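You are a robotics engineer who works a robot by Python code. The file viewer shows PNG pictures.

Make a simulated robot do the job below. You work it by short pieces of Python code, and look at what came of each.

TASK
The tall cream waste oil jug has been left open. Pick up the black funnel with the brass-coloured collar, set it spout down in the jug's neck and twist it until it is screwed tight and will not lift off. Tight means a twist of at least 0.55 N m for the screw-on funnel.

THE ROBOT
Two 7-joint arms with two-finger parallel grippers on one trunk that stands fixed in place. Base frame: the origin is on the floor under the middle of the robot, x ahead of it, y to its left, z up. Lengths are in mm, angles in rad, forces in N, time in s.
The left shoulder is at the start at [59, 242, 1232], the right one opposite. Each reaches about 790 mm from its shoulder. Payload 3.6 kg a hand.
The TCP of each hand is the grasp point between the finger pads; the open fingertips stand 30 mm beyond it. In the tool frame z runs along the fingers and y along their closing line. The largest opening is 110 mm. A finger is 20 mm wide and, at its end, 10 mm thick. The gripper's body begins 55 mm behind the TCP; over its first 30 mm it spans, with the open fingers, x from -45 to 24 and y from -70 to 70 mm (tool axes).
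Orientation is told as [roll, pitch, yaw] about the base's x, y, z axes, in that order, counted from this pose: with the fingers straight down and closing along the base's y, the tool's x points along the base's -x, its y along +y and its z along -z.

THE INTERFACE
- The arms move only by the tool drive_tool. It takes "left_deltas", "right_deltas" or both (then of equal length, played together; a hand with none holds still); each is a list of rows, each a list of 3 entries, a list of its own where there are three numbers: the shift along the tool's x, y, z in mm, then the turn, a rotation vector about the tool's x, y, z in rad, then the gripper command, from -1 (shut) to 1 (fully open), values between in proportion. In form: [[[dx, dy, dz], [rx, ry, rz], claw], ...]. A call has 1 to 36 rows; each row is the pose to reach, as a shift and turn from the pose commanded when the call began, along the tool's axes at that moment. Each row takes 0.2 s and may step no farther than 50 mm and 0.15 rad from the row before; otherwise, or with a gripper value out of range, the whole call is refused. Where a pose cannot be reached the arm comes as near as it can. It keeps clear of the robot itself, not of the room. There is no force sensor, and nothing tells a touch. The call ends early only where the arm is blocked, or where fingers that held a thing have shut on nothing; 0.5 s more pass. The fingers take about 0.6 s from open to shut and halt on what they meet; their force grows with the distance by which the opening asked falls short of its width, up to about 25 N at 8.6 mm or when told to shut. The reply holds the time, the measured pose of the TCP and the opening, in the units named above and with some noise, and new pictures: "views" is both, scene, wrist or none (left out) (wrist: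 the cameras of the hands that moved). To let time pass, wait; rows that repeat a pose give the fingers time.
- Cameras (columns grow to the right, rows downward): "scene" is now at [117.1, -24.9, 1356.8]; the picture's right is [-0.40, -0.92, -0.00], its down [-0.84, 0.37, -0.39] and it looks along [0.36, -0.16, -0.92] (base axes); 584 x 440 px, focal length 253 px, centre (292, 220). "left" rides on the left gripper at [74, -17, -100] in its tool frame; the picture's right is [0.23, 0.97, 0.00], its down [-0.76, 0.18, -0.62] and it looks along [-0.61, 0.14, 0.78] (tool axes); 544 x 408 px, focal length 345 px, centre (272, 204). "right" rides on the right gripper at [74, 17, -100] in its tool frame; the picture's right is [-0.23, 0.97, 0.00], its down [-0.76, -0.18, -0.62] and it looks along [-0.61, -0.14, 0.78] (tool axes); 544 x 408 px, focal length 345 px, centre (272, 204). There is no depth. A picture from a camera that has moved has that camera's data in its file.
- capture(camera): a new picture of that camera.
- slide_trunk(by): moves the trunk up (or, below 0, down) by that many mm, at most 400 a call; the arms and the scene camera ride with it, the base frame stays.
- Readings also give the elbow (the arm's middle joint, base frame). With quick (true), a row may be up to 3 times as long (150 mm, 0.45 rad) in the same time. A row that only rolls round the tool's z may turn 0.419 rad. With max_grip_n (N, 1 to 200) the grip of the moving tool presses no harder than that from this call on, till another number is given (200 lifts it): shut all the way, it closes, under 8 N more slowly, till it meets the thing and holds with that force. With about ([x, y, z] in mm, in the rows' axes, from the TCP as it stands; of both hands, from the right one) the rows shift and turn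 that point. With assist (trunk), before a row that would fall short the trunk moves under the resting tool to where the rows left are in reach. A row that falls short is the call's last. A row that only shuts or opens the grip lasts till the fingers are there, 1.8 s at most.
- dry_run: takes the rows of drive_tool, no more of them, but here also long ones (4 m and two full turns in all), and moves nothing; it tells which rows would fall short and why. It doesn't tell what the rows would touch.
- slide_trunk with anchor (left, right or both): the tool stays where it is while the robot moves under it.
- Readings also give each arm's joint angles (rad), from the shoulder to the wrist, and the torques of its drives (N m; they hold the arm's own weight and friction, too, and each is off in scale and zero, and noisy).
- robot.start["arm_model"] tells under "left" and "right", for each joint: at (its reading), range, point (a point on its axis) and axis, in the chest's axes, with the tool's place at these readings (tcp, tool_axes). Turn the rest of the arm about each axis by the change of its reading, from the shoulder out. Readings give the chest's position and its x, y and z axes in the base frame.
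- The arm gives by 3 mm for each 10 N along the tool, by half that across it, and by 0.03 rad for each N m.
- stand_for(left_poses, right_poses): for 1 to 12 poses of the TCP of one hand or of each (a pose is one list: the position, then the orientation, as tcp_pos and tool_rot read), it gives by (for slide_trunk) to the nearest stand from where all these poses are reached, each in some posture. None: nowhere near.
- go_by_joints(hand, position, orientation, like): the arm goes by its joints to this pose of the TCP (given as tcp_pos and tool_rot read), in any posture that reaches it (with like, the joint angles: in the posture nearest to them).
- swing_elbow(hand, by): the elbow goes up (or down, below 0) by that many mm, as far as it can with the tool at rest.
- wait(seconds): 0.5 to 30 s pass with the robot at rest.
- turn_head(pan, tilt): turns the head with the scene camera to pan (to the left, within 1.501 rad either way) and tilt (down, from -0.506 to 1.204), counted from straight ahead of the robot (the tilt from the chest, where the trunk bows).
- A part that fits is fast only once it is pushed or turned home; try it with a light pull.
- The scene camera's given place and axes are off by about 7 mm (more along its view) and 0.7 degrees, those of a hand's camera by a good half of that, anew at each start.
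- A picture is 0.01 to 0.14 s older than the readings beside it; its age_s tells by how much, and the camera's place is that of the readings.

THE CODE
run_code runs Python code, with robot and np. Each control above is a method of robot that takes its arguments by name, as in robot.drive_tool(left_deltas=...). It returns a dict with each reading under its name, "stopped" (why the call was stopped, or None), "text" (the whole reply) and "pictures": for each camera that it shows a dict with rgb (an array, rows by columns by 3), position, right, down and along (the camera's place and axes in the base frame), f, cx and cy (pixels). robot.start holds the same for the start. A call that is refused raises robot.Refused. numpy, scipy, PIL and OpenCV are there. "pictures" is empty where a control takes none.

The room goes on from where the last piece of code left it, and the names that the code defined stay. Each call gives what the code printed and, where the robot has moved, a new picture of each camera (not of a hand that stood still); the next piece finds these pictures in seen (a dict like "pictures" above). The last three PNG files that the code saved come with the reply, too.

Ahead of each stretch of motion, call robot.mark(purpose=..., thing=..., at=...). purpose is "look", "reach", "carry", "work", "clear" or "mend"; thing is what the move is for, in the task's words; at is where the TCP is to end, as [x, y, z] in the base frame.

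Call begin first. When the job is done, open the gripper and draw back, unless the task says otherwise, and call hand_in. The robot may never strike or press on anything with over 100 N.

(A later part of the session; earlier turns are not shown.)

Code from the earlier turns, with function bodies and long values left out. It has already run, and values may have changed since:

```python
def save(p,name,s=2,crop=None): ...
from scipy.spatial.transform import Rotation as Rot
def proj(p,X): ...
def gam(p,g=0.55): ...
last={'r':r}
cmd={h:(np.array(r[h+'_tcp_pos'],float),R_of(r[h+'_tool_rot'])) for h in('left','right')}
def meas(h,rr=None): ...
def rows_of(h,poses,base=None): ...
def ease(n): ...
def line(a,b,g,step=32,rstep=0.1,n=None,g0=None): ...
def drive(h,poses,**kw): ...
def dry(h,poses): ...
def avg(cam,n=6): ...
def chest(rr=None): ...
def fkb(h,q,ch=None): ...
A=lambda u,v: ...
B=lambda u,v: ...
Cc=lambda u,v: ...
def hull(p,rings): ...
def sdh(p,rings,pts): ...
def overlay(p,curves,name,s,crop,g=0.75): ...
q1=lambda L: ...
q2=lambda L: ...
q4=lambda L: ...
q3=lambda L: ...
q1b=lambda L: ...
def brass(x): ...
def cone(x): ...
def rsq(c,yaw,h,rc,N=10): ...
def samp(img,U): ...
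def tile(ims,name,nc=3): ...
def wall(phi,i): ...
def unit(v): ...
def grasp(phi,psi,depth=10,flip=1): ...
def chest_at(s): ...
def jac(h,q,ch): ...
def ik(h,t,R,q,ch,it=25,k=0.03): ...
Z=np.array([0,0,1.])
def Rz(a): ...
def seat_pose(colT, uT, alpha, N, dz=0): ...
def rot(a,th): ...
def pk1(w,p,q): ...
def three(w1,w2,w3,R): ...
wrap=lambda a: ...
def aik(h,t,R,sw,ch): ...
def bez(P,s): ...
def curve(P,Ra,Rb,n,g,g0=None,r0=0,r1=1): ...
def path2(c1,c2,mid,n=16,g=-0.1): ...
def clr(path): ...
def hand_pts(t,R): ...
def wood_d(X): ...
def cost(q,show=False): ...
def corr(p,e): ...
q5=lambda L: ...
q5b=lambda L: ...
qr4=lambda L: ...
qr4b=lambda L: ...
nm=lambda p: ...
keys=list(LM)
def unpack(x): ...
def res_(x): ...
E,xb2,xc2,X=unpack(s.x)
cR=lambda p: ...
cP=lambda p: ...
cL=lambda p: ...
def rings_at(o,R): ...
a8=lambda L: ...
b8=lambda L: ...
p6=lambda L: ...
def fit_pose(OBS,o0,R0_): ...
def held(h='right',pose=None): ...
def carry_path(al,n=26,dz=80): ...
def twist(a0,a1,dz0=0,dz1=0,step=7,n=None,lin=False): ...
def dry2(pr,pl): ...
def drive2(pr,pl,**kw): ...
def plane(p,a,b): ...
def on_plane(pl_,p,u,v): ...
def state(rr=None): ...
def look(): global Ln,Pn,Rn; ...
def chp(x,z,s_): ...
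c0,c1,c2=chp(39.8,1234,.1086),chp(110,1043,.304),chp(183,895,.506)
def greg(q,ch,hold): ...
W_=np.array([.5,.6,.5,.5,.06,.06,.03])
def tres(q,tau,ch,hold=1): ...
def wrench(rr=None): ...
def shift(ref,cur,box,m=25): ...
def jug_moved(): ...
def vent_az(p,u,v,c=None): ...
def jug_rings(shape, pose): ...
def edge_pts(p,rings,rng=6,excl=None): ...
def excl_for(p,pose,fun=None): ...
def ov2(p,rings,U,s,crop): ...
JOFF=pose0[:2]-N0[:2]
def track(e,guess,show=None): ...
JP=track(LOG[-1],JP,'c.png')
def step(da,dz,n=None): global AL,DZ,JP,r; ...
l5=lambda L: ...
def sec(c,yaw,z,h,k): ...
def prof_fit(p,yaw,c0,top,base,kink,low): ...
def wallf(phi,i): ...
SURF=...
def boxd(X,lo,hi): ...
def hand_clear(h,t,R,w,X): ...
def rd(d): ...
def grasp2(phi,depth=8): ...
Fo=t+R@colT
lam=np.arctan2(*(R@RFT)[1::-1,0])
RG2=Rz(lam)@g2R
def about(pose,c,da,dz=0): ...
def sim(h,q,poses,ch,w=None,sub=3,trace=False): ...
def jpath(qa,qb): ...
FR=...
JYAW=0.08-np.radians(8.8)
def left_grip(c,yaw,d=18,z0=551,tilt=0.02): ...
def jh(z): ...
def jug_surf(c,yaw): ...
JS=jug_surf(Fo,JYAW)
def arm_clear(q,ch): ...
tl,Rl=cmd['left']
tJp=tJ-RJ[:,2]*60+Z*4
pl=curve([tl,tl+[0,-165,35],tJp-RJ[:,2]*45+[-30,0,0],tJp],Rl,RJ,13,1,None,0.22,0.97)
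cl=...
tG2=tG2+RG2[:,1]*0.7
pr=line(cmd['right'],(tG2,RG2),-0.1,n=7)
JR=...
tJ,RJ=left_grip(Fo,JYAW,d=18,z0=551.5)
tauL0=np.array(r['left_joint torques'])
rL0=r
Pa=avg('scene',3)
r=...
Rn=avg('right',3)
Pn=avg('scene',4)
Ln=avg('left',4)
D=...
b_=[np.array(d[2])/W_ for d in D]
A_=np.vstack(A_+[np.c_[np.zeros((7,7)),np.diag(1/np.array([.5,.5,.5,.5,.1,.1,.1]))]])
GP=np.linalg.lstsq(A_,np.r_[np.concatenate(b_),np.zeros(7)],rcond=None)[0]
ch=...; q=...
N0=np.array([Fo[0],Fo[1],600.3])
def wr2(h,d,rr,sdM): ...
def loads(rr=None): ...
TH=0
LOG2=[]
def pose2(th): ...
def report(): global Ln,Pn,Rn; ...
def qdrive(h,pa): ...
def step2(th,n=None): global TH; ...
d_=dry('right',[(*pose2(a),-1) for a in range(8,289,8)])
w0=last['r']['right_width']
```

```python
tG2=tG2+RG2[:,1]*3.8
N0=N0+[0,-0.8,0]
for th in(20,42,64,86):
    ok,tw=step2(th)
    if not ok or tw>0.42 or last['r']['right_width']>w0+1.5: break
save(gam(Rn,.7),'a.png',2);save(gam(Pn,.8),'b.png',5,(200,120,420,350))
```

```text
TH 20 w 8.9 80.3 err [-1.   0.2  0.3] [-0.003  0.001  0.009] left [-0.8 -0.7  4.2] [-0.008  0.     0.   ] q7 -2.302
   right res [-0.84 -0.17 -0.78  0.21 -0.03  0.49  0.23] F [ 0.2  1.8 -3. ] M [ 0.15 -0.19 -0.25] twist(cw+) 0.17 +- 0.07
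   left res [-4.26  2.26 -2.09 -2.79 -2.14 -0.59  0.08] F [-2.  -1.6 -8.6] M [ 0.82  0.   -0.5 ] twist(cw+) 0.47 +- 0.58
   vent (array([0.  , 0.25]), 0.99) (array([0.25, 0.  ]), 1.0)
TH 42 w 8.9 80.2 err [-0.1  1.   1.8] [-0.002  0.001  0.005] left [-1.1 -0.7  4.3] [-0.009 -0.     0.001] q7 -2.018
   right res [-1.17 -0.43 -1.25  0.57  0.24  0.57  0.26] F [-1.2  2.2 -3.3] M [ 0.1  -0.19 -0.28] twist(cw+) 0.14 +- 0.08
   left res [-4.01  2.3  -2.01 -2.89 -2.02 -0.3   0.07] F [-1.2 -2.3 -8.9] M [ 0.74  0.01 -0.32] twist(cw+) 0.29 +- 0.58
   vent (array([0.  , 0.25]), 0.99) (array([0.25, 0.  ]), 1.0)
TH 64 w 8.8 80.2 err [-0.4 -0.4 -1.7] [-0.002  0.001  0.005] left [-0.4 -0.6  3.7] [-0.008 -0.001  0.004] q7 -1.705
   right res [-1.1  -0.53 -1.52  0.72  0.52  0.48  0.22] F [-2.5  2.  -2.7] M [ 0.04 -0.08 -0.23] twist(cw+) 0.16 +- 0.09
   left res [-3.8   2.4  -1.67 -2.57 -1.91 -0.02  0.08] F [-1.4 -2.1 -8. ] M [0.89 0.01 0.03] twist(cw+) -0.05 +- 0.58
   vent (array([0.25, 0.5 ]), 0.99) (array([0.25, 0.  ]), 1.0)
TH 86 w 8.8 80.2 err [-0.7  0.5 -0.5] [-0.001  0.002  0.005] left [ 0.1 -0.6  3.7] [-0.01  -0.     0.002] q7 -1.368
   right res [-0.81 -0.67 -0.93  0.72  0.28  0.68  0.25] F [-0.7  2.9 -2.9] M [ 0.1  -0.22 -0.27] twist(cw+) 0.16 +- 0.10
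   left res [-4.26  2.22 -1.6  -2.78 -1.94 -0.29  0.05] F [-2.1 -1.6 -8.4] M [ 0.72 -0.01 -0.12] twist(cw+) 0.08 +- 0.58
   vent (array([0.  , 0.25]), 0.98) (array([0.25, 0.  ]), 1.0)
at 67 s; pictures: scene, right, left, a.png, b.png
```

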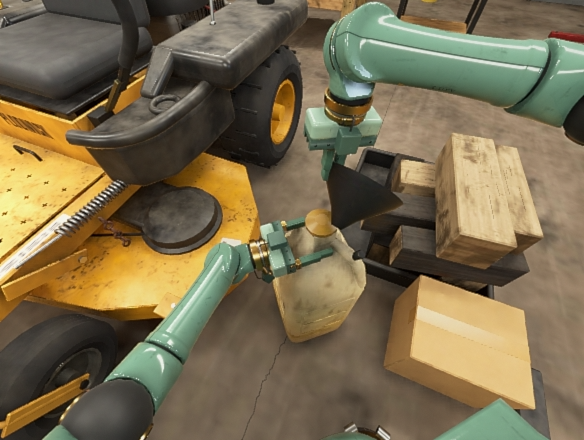

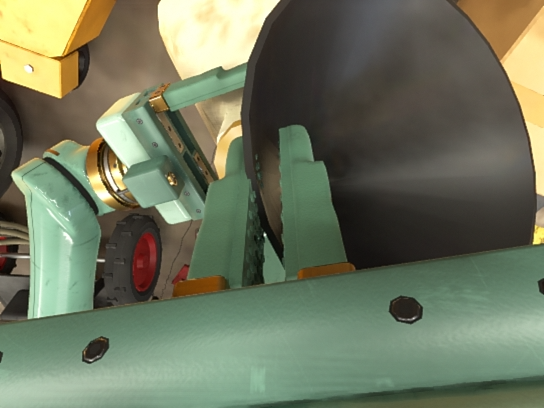

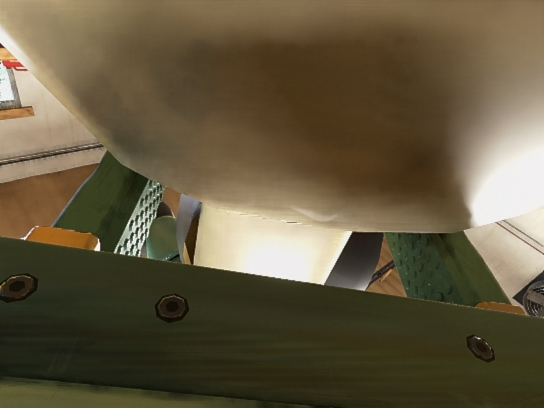

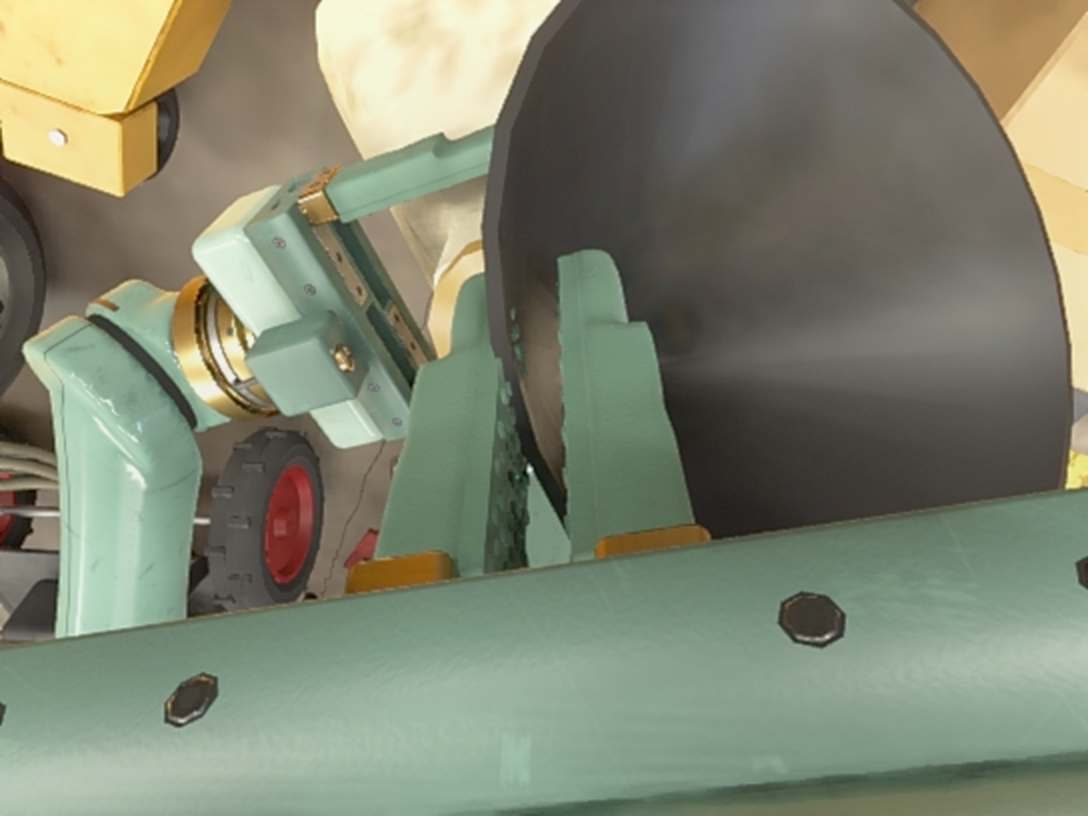

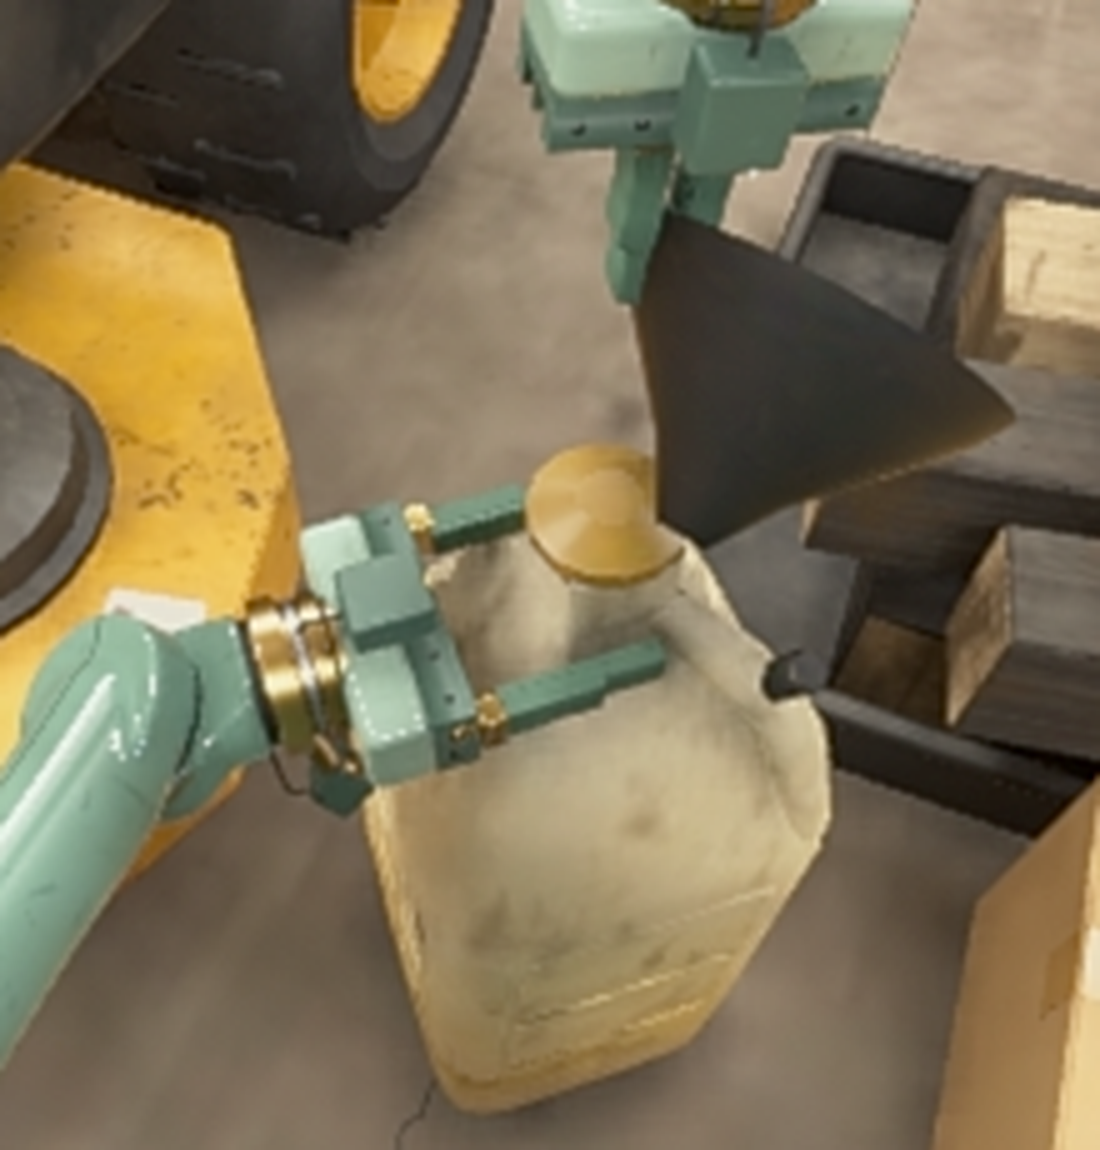

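```python
for th in(110,134,157,180,202,224):
    ok,tw=step2(th)
    if not ok or tw>0.38 or last['r']['right_width']>w0+1.0: break
save(gam(Rn,.7),'a.png',2);save(gam(Pn,.8),'b.png',5,(200,120,420,350))
```

```text
TH 110 w 8.8 80.2 err [-1.1  0.   0.9] [-0.002  0.001  0.007] left [ 0.1 -0.4  3.7] [-0.008 -0.     0.003] q7 -0.962
   right res [-1.06 -1.18 -0.71  1.1   0.58  0.84  0.25] F [-1.6  4.1 -2.6] M [ 0.08 -0.18 -0.26] twist(cw+) 0.23 +- 0.11
   left res [-3.66  2.05 -1.92 -2.58 -2.04 -0.37  0.07] F [-0.9 -2.5 -8.3] M [ 0.85 -0.01 -0.47] twist(cw+) 0.46 +- 0.59
   vent (array([0. , 0.5]), 0.95) (array([0.25, 0.  ]), 1.0)
TH 134 w 9.3 78.7 err [-0.1 -0.8 -0.5] [0.001 0.004 0.017] left [-3.1 -0.1  5.1] [-0.013 -0.004 -0.013] q7 -0.522
   right res [ 0.15 -1.77 -0.2   0.85  0.68  0.91  0.62] F [-1.8  5.5  0.5] M [-0.31  0.02 -0.64] twist(cw+) 0.71 +- 0.11
   left res [-3.41  4.15 -0.91 -3.59 -2.19  0.75 -0.13] F [  2.   -2.6 -10.8] M [ 0.9  -0.2   0.37] twist(cw+) -0.33 +- 0.59
   vent (array([0.5 , 1.75]), 0.93) (array([0.25, 0.25]), 1.0)
at 70 s; pictures: scene, right, left, a.png, b.png
```

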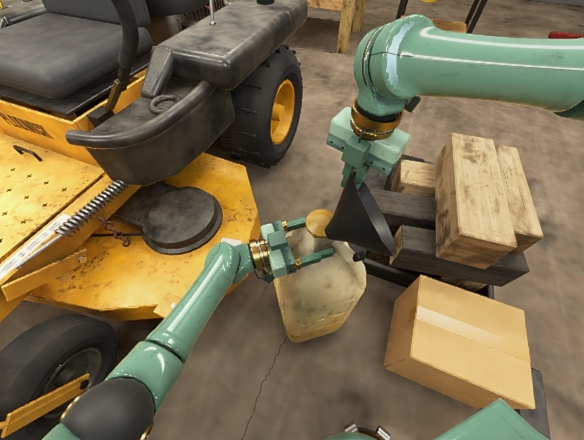

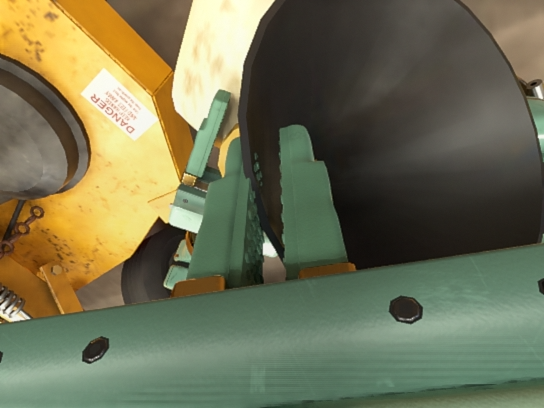

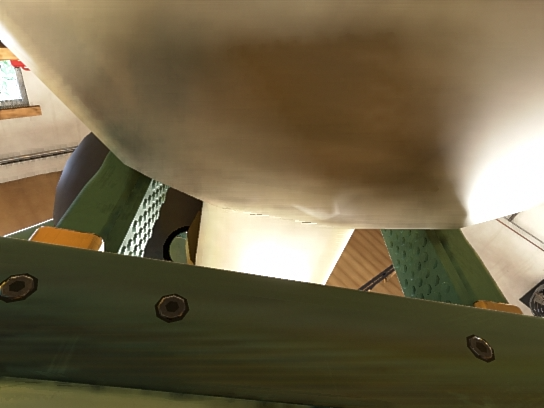

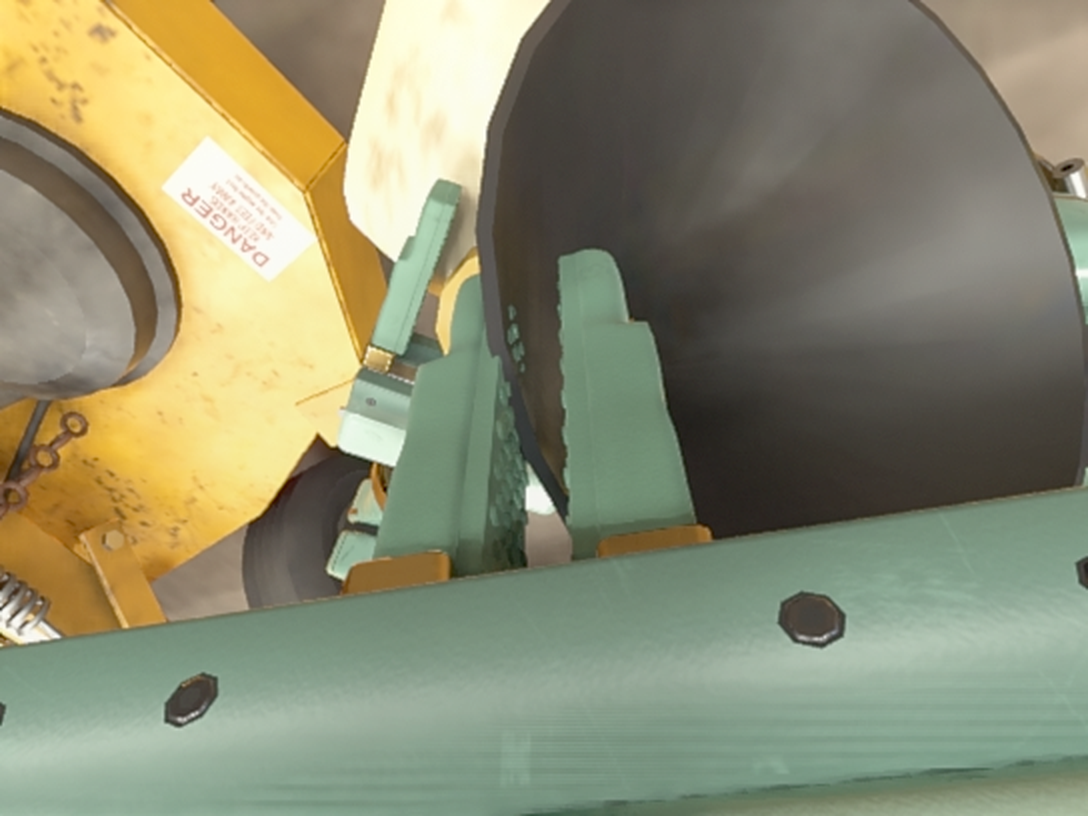

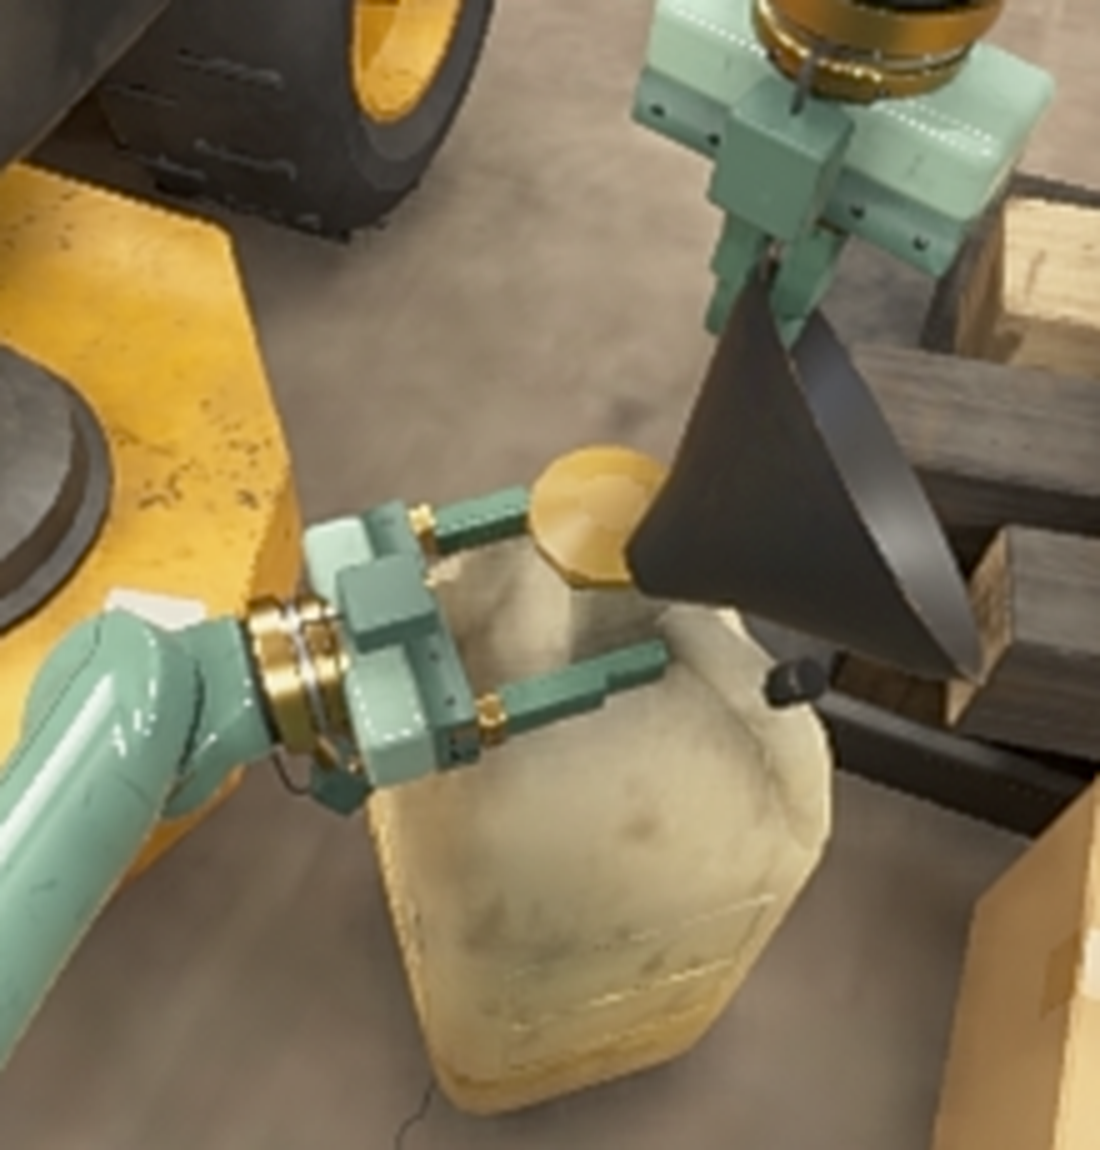

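```python
robot.mark(purpose="work",thing="black funnel with the brass-coloured collar",at=pose2(139)[0].tolist())
ok,tw=step2(139,3)
save(gam(Rn,.7),'a.png',2);save(gam(Pn,.8),'b.png',5,(200,120,420,350))
```

```text
TH 139 w 9.0 78.6 err [-0.6 -1.7  0.8] [ 0.001 -0.     0.018] left [-3.3 -1.1  6.6] [-0.008 -0.005 -0.02 ] q7 -0.424
   right res [-0.83 -1.34 -0.02  2.    1.16  1.24  0.58] F [-4.9  5.9 -0. ] M [-0.01 -0.24 -0.59] twist(cw+) 0.88 +- 0.10
   left res [-2.69  5.01 -0.37 -3.84 -2.18  1.46 -0.06] F [  4.7  -3.4 -11.4] M [ 1.11 -0.15  0.63] twist(cw+) -0.56 +- 0.59
   vent (array([0.5, 2.5]), 0.92) (array([0.25, 0.25]), 1.0)
at 71 s; pictures: scene, right, a.png, b.png
```

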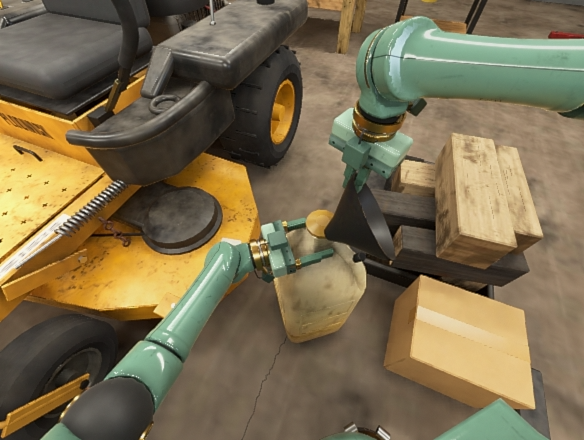

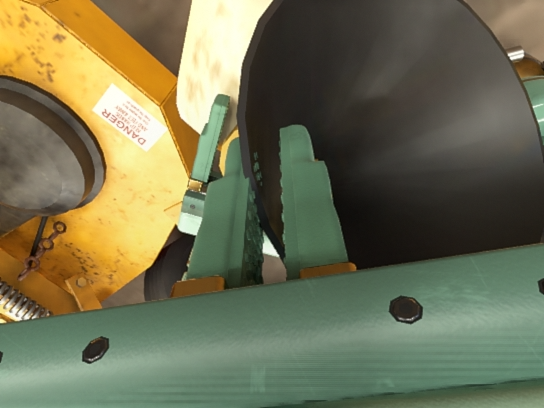

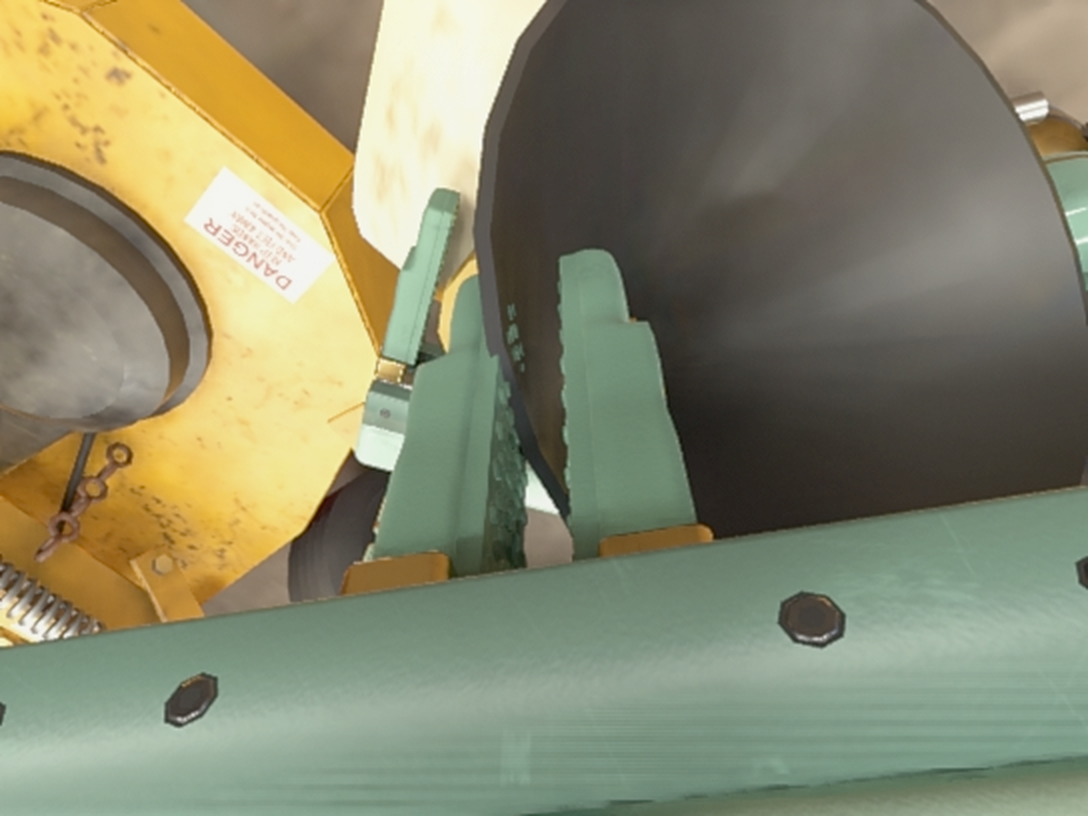

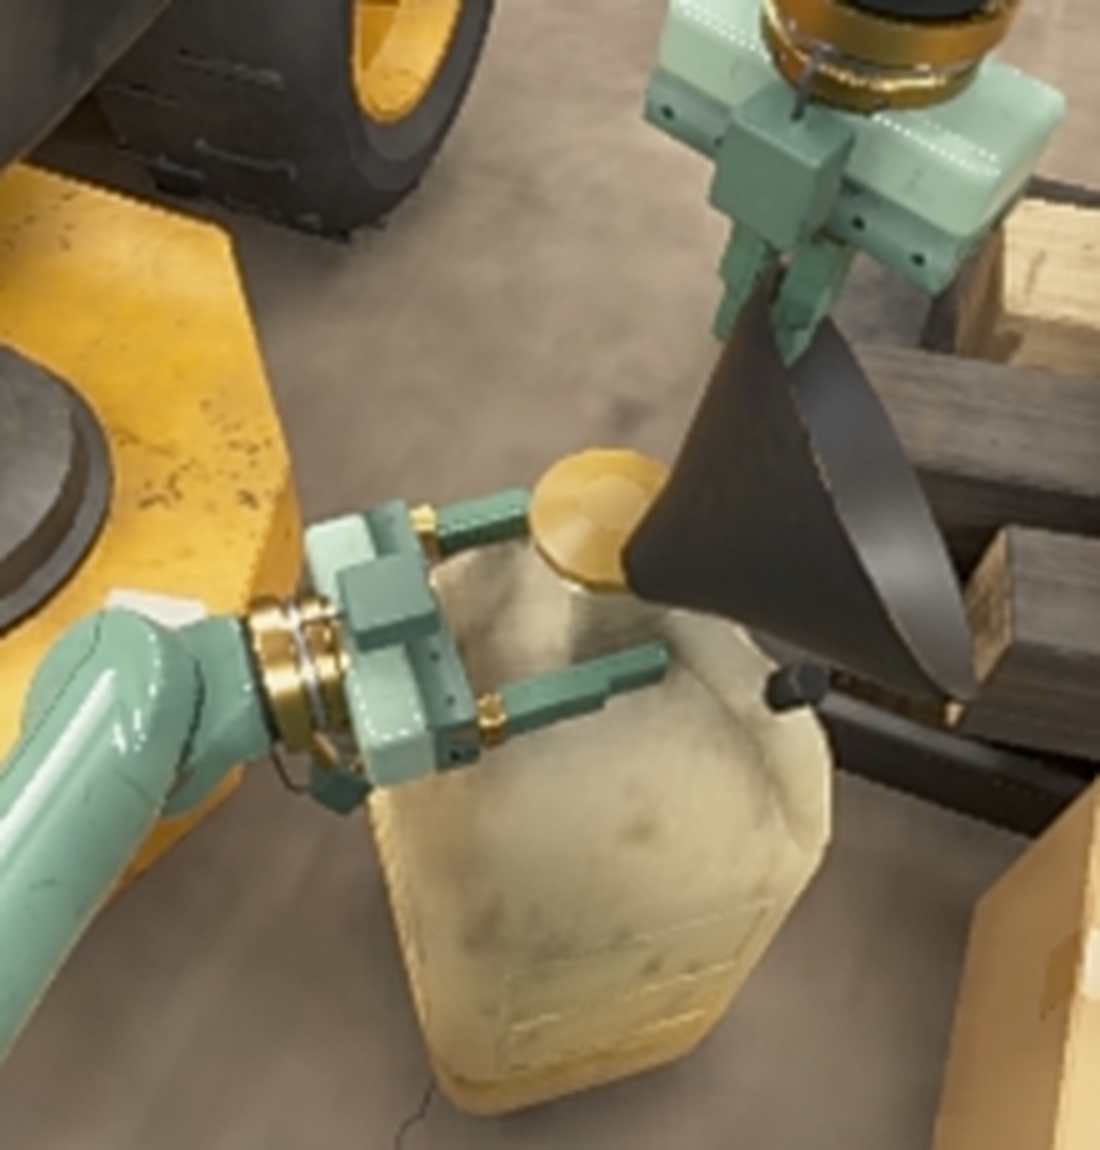

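```python
tt,RR=pose2(137.5)
robot.mark(purpose="work",thing="black funnel with the brass-coloured collar",at=(tt+Z*7).tolist())
z0=meas('right')[0][2]
qdrive('right',line(cmd['right'],(tt+Z*7,RR),-1,n=2));report();print('hand rose',meas('right')[0][2]-z0)
save(gam(Rn,.7),'a.png',2);save(gam(Pn,.8),'b.png',5,(200,120,420,350))
```

```text
TH 139 w 9.0 78.6 err [ 0.3  0.2 -6.8] [0.002 0.    0.007] left [-2.1 -1.5  5.3] [-0.01  -0.005 -0.01 ] q7 -0.442
   right res [ 3.08 -1.79  3.61  1.51  1.02  0.93  0.26] F [-3.5  5.1 11.2] M [-0.1   0.09 -0.27] twist(cw+) 0.45 +- 0.10
   left res [-2.77  5.7  -0.41 -4.82 -2.6   1.43 -0.11] F [  7.1  -4.3 -14.1] M [ 1.1  -0.2   0.15] twist(cw+) -0.03 +- 0.58
   vent (array([0.5 , 1.75]), 0.94) (array([0., 0.]), 1.0)
hand rose -0.6000000000000227
at 72 s; pictures: scene, a.png, b.png
```

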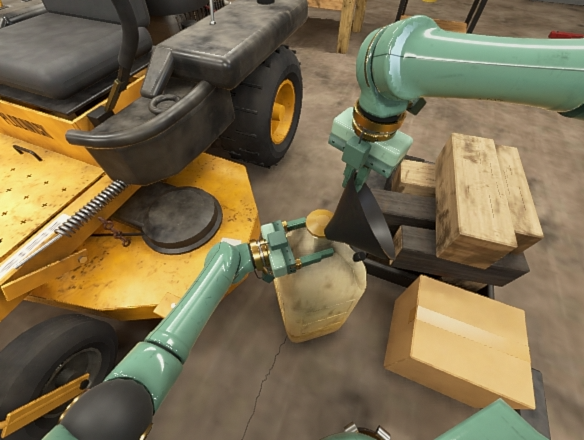

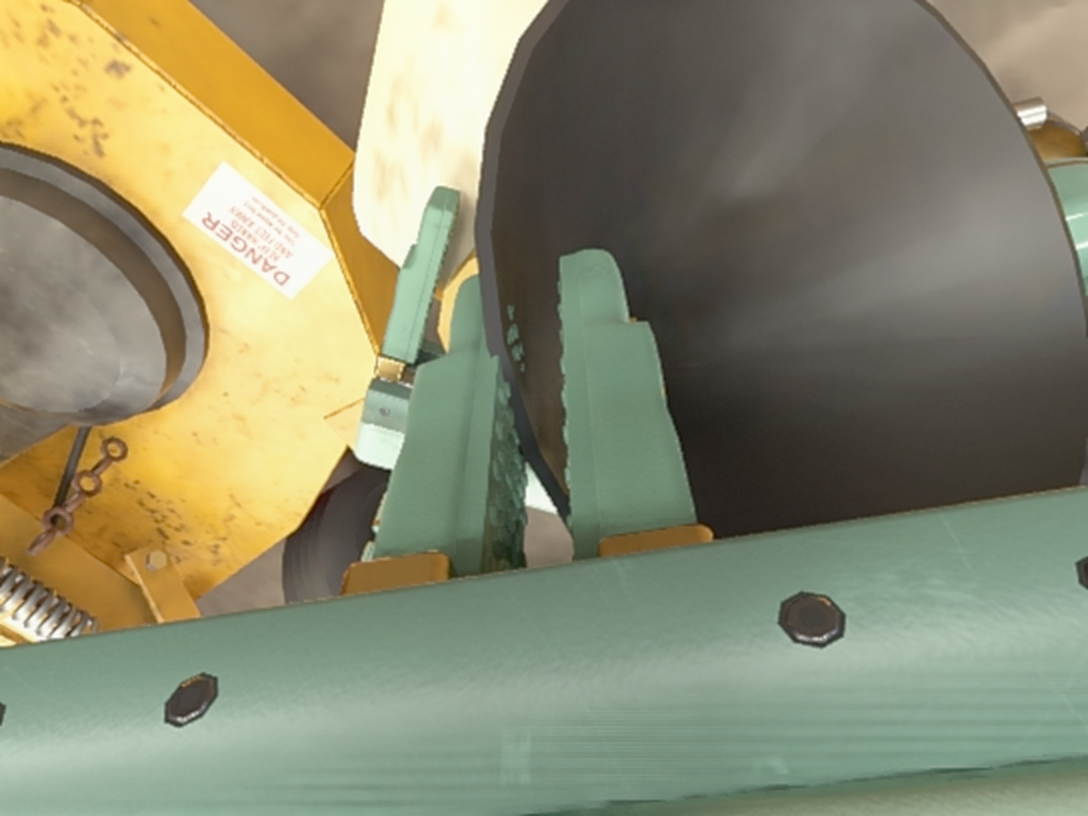

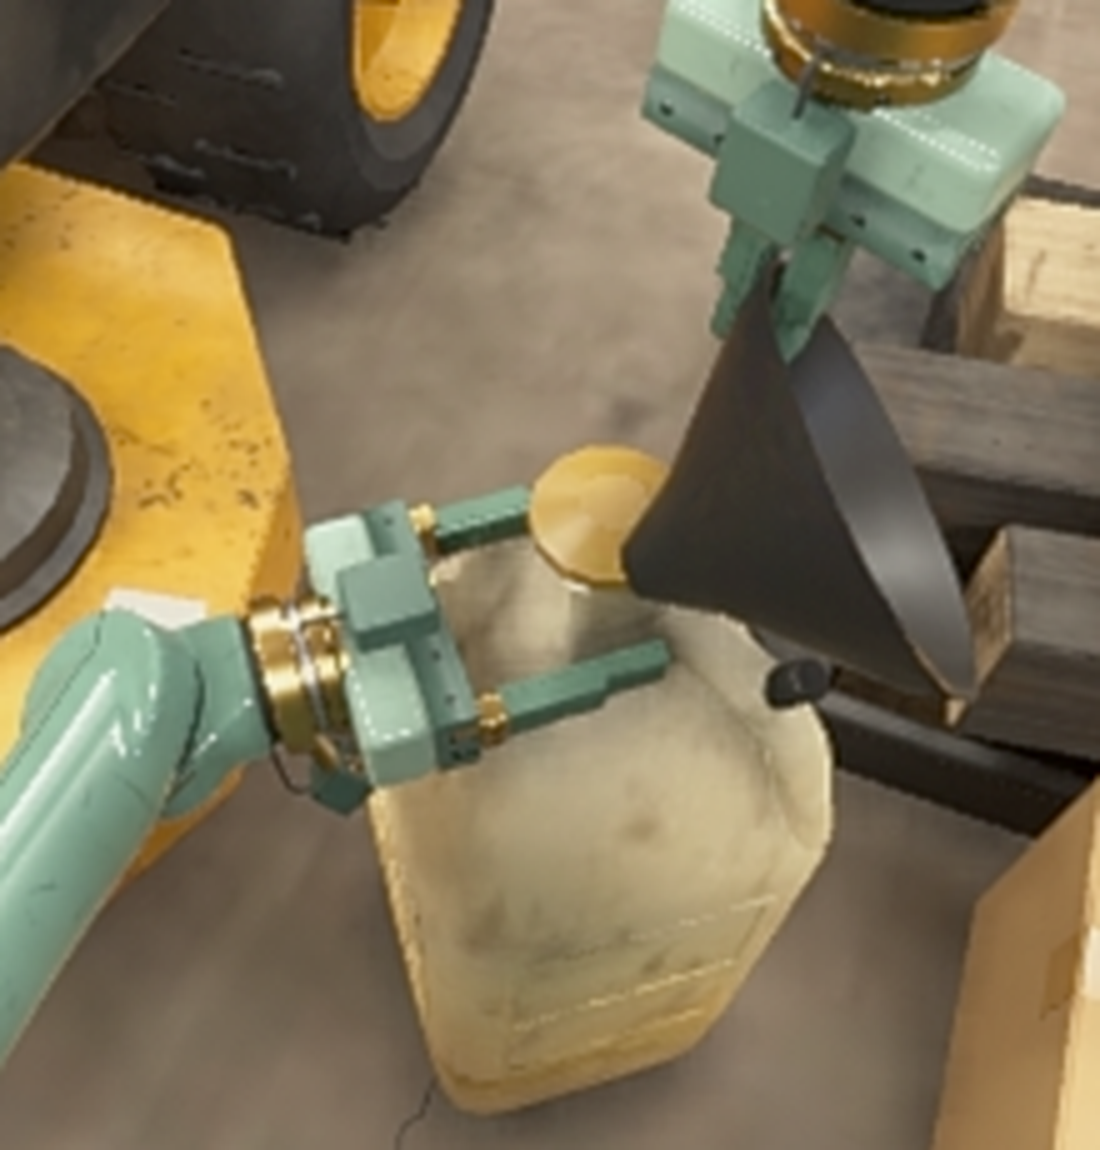

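```python
t0,R0_=cmd['right'];tE=t0+np.array([-25,-80,120.]);tLE=tJ-RJ[:,2]*115+np.array([-15,0,8.])
robot.mark(purpose="clear",thing="black funnel with the brass-coloured collar",at=tE.tolist())
qdrive('right',[(t0,R0_,-0.1)]);zero=report()
SWe=np.array([N0[0],N0[1],602])+SURF@Rz(lam-np.radians(136)).T
pr=[(t,R,-0.1+1.1*np.clip((i-4)/4,0,1)) for i,(t,R,g) in enumerate(curve([t0,t0+Z*100,tE],R0_,R0_,9,0))]
pl=curve([tJ,tJ-RJ[:,2]*70+Z*4,tLE],RJ,RJ,8,1)
print([round(min(hand_clear('right',t,R,55*(g+1),SWe).values())) for t,R,g in pr],[round(min(hand_clear('left',t,R,110,JS).values())) for t,R,g in pl],arm_clear(sim('left',last['r']['left_joint angles'],pl,chest()),chest()))
d_=dry2(pr,pl)
if abs(zero)<0.15 and 'every row' in d_['text']:
    qdrive('left',[(tJ,RJ,1)])
    r=drive2(pr,pl)
    Rn=avg('right',3);Pn=avg('scene',5);Ln=avg('left',4)
    save(gam(Rn,.8),'a.png',2);save(gam(Pn,.8),'b.png',5,(200,120,420,350));save(gam(Ln,.9),'c.png',2.4)
```

```text
TH 139 w 49.1 78.3 err [-0.9  1.  -2.7] [ 0.    -0.003  0.   ] left [-1.7 -2.6  4.2] [-0.012 -0.004  0.002] q7 -0.424
   right res [-0.05 -0.07  0.08  0.15 -0.06  0.06 -0.04] F [ 0.2  0.3 -0.4] M [ 0.03 -0.09  0.03] twist(cw+) -0.05 +- 0.10
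   left res [-3.08  5.75 -0.55 -3.6  -2.46  0.38 -0.02] F [  2.6   0.8 -10. ] M [ 1.34 -0.13 -0.2 ] twist(cw+) 0.24 +- 0.58
   vent (array([0.75, 1.  ]), 0.95) (array([0.25, 0.25]), 1.0)
[18, 20, 25, 38, 55, 71, 85, 96, 104] [7, 8, 8, 14, 23, 35, 44, 51] (np.float64(186.0), array([334., 274., 635.]))
every row is in reach
clock 76.5 stopped None
left [548.1, -73.6, 557.0] [-3.12, -1.553, 1.477] w 109.8 
 q [0.916, 0.18, -0.819, 1.189, 2.463, -1.173, -1.48] 
 tau [9.88, -2.7, 1.79, 3.23, 0.88, 0.06, -0.03] elbow [336.3, 278.4, 635.4]
right [533.9, -340.8, 838.4] [-0.069, -0.004, 2.03] w 109.9 
 q [2.34, 1.243, -1.492, 2.018, 2.567, -2.215, -0.44] 
 tau [10.04, -3.36, 7.12, -1.02, 0.0, -0.01, -0.01] elbow [311.9, -526.7, 944.1]
chest [170.5, -0.0, 917.8] [0.8811, 0.0001, -0.473] [-32.0, 731.0]
at 76 s; pictures: scene, right, left, a.png, b.png, c.png
```

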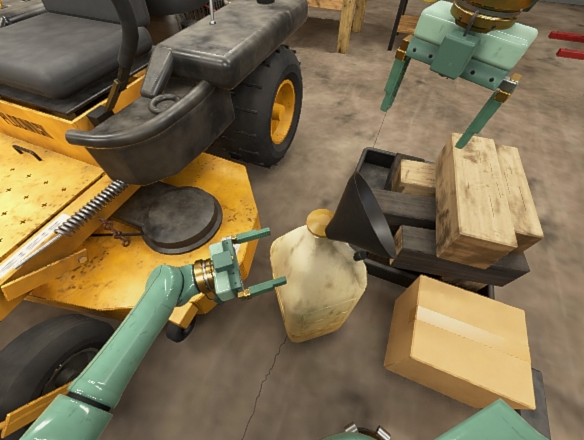

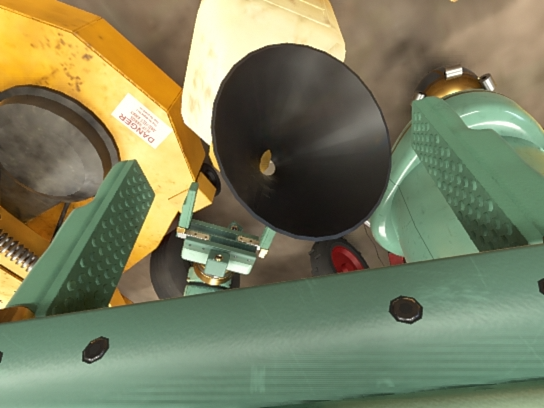

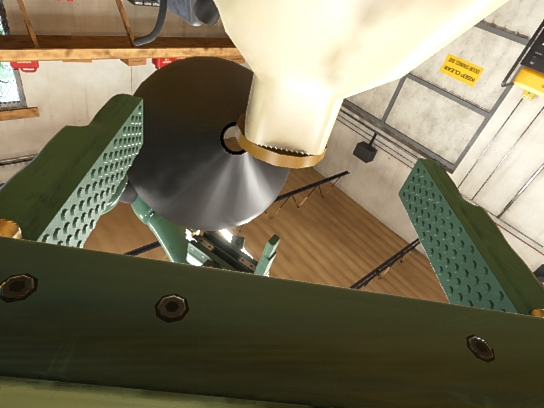

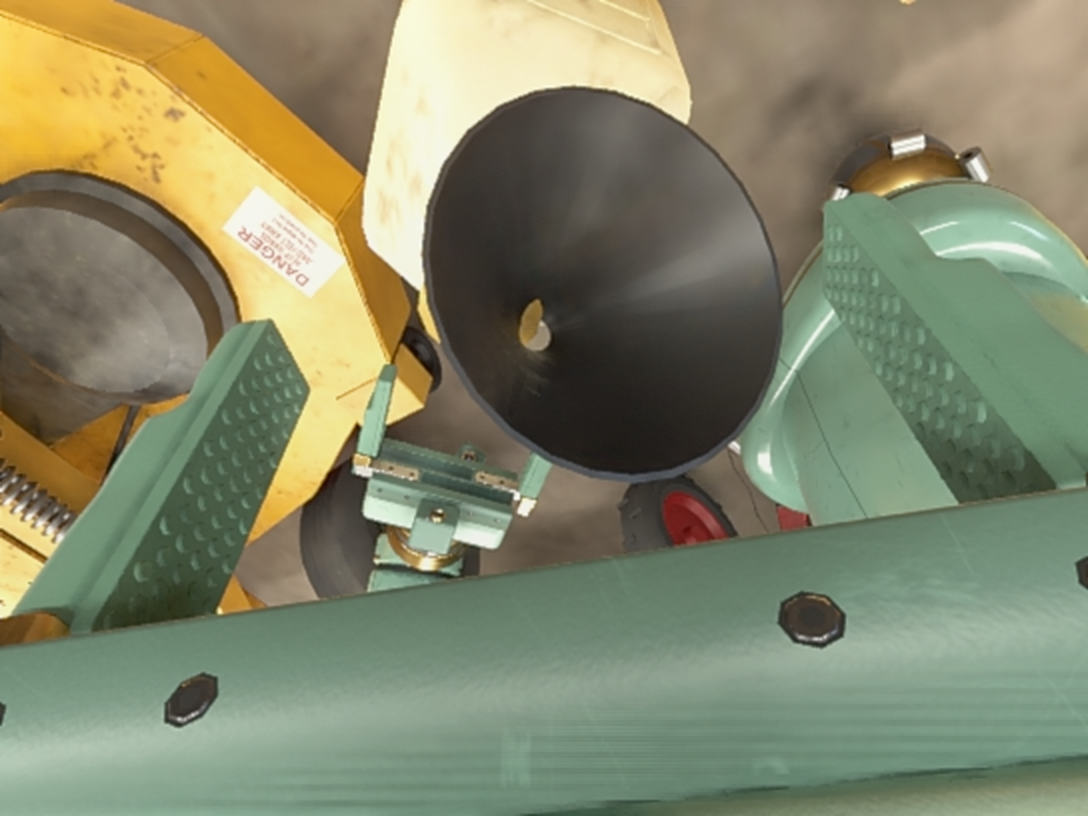

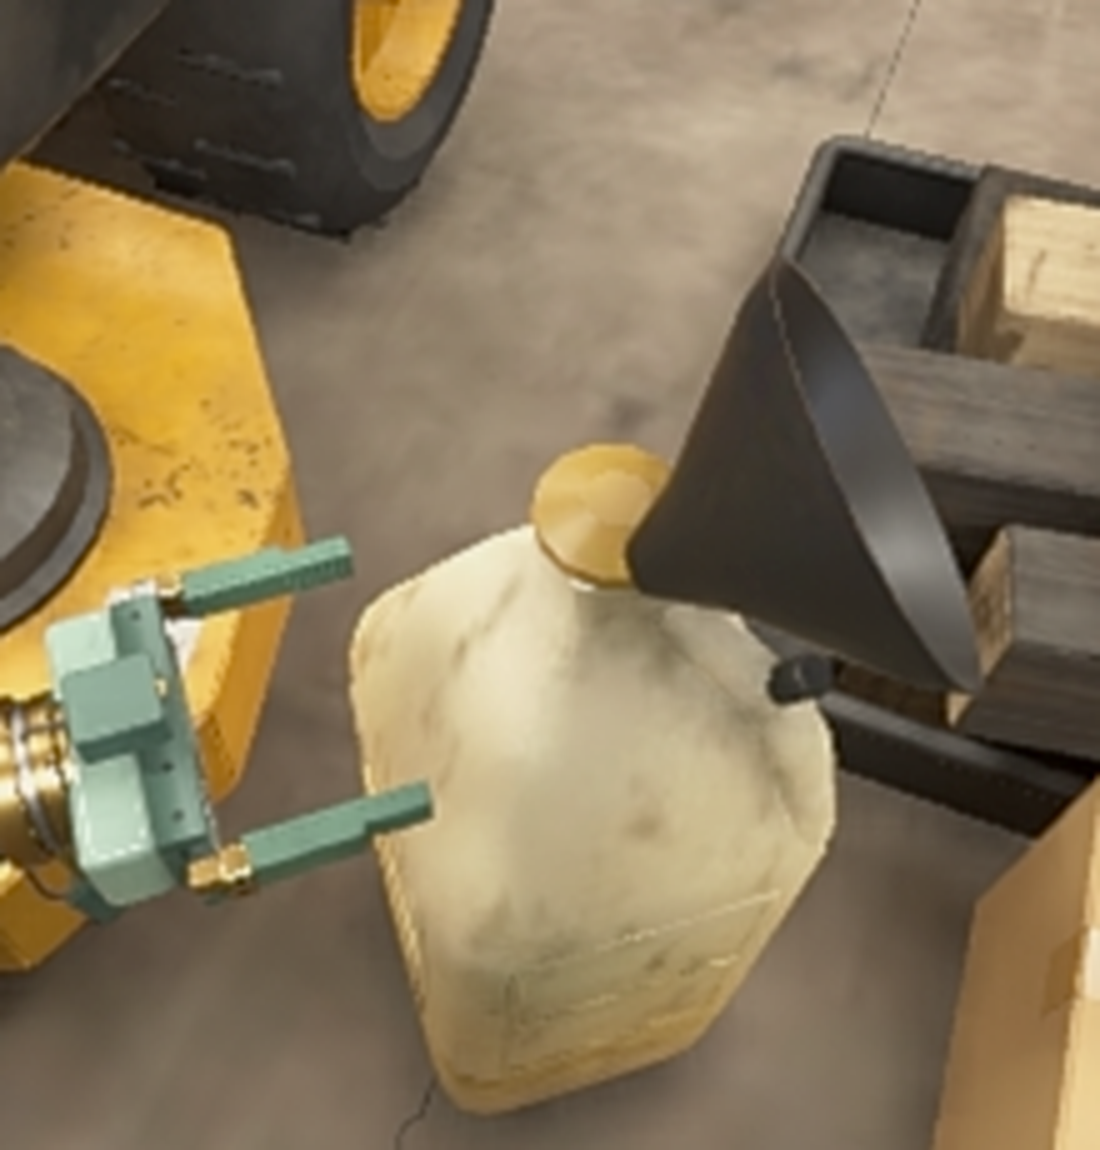

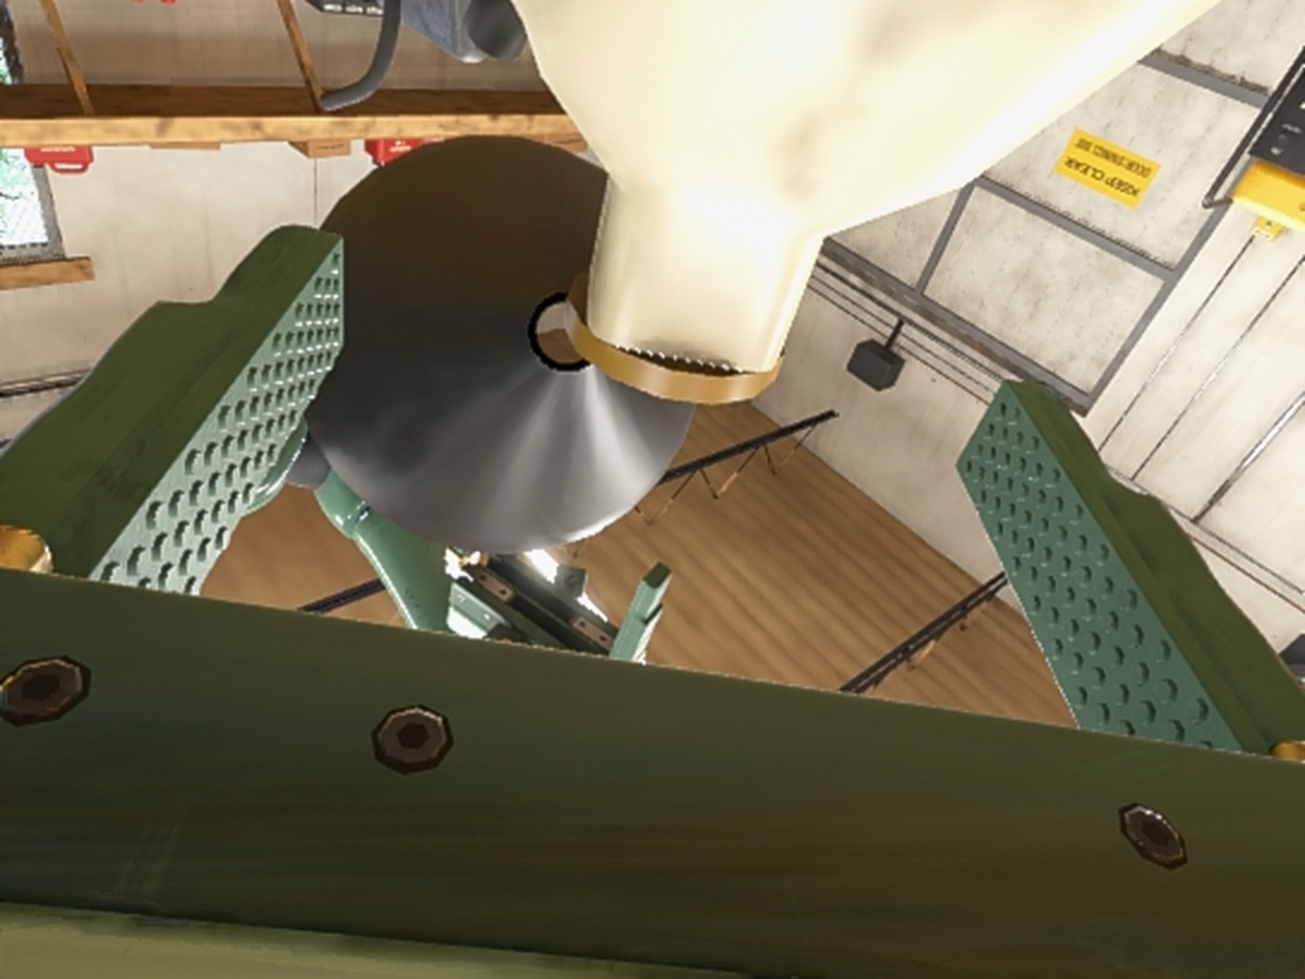

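```python
e=dict({k:v for k,v in last['r'].items() if k not in('pictures','text')},P=Pn,R=Rn)
e['free']=(rings_at(np.array([N0[0],N0[1]-2,602]),Rz(lam-np.radians(136))),N0[:2]+JOFF+[0,-2])
track(e,JP,'a.png')
print('box corners now vs. start',[(proj(cP(Pn),X[keys.index(k)])).round(1).tolist() for k in'ABC'])
overlay(cP(Pn),[np.array([X[keys.index(k)] for k in'ABC'])]+e['free'][0][5:6],'b.png',4,(300,120,584,430),.9)
```

```text
jug: neck shift [6.6 0.2] base-neck [-3.1  1.5] yaw change deg -9.0 inliers 122 / 146
box corners now vs. start [[534.3, 408.0], [411.2, 356.3], [421.6, 274.8]]
at 76 s; pictures: a.png, b.png
```

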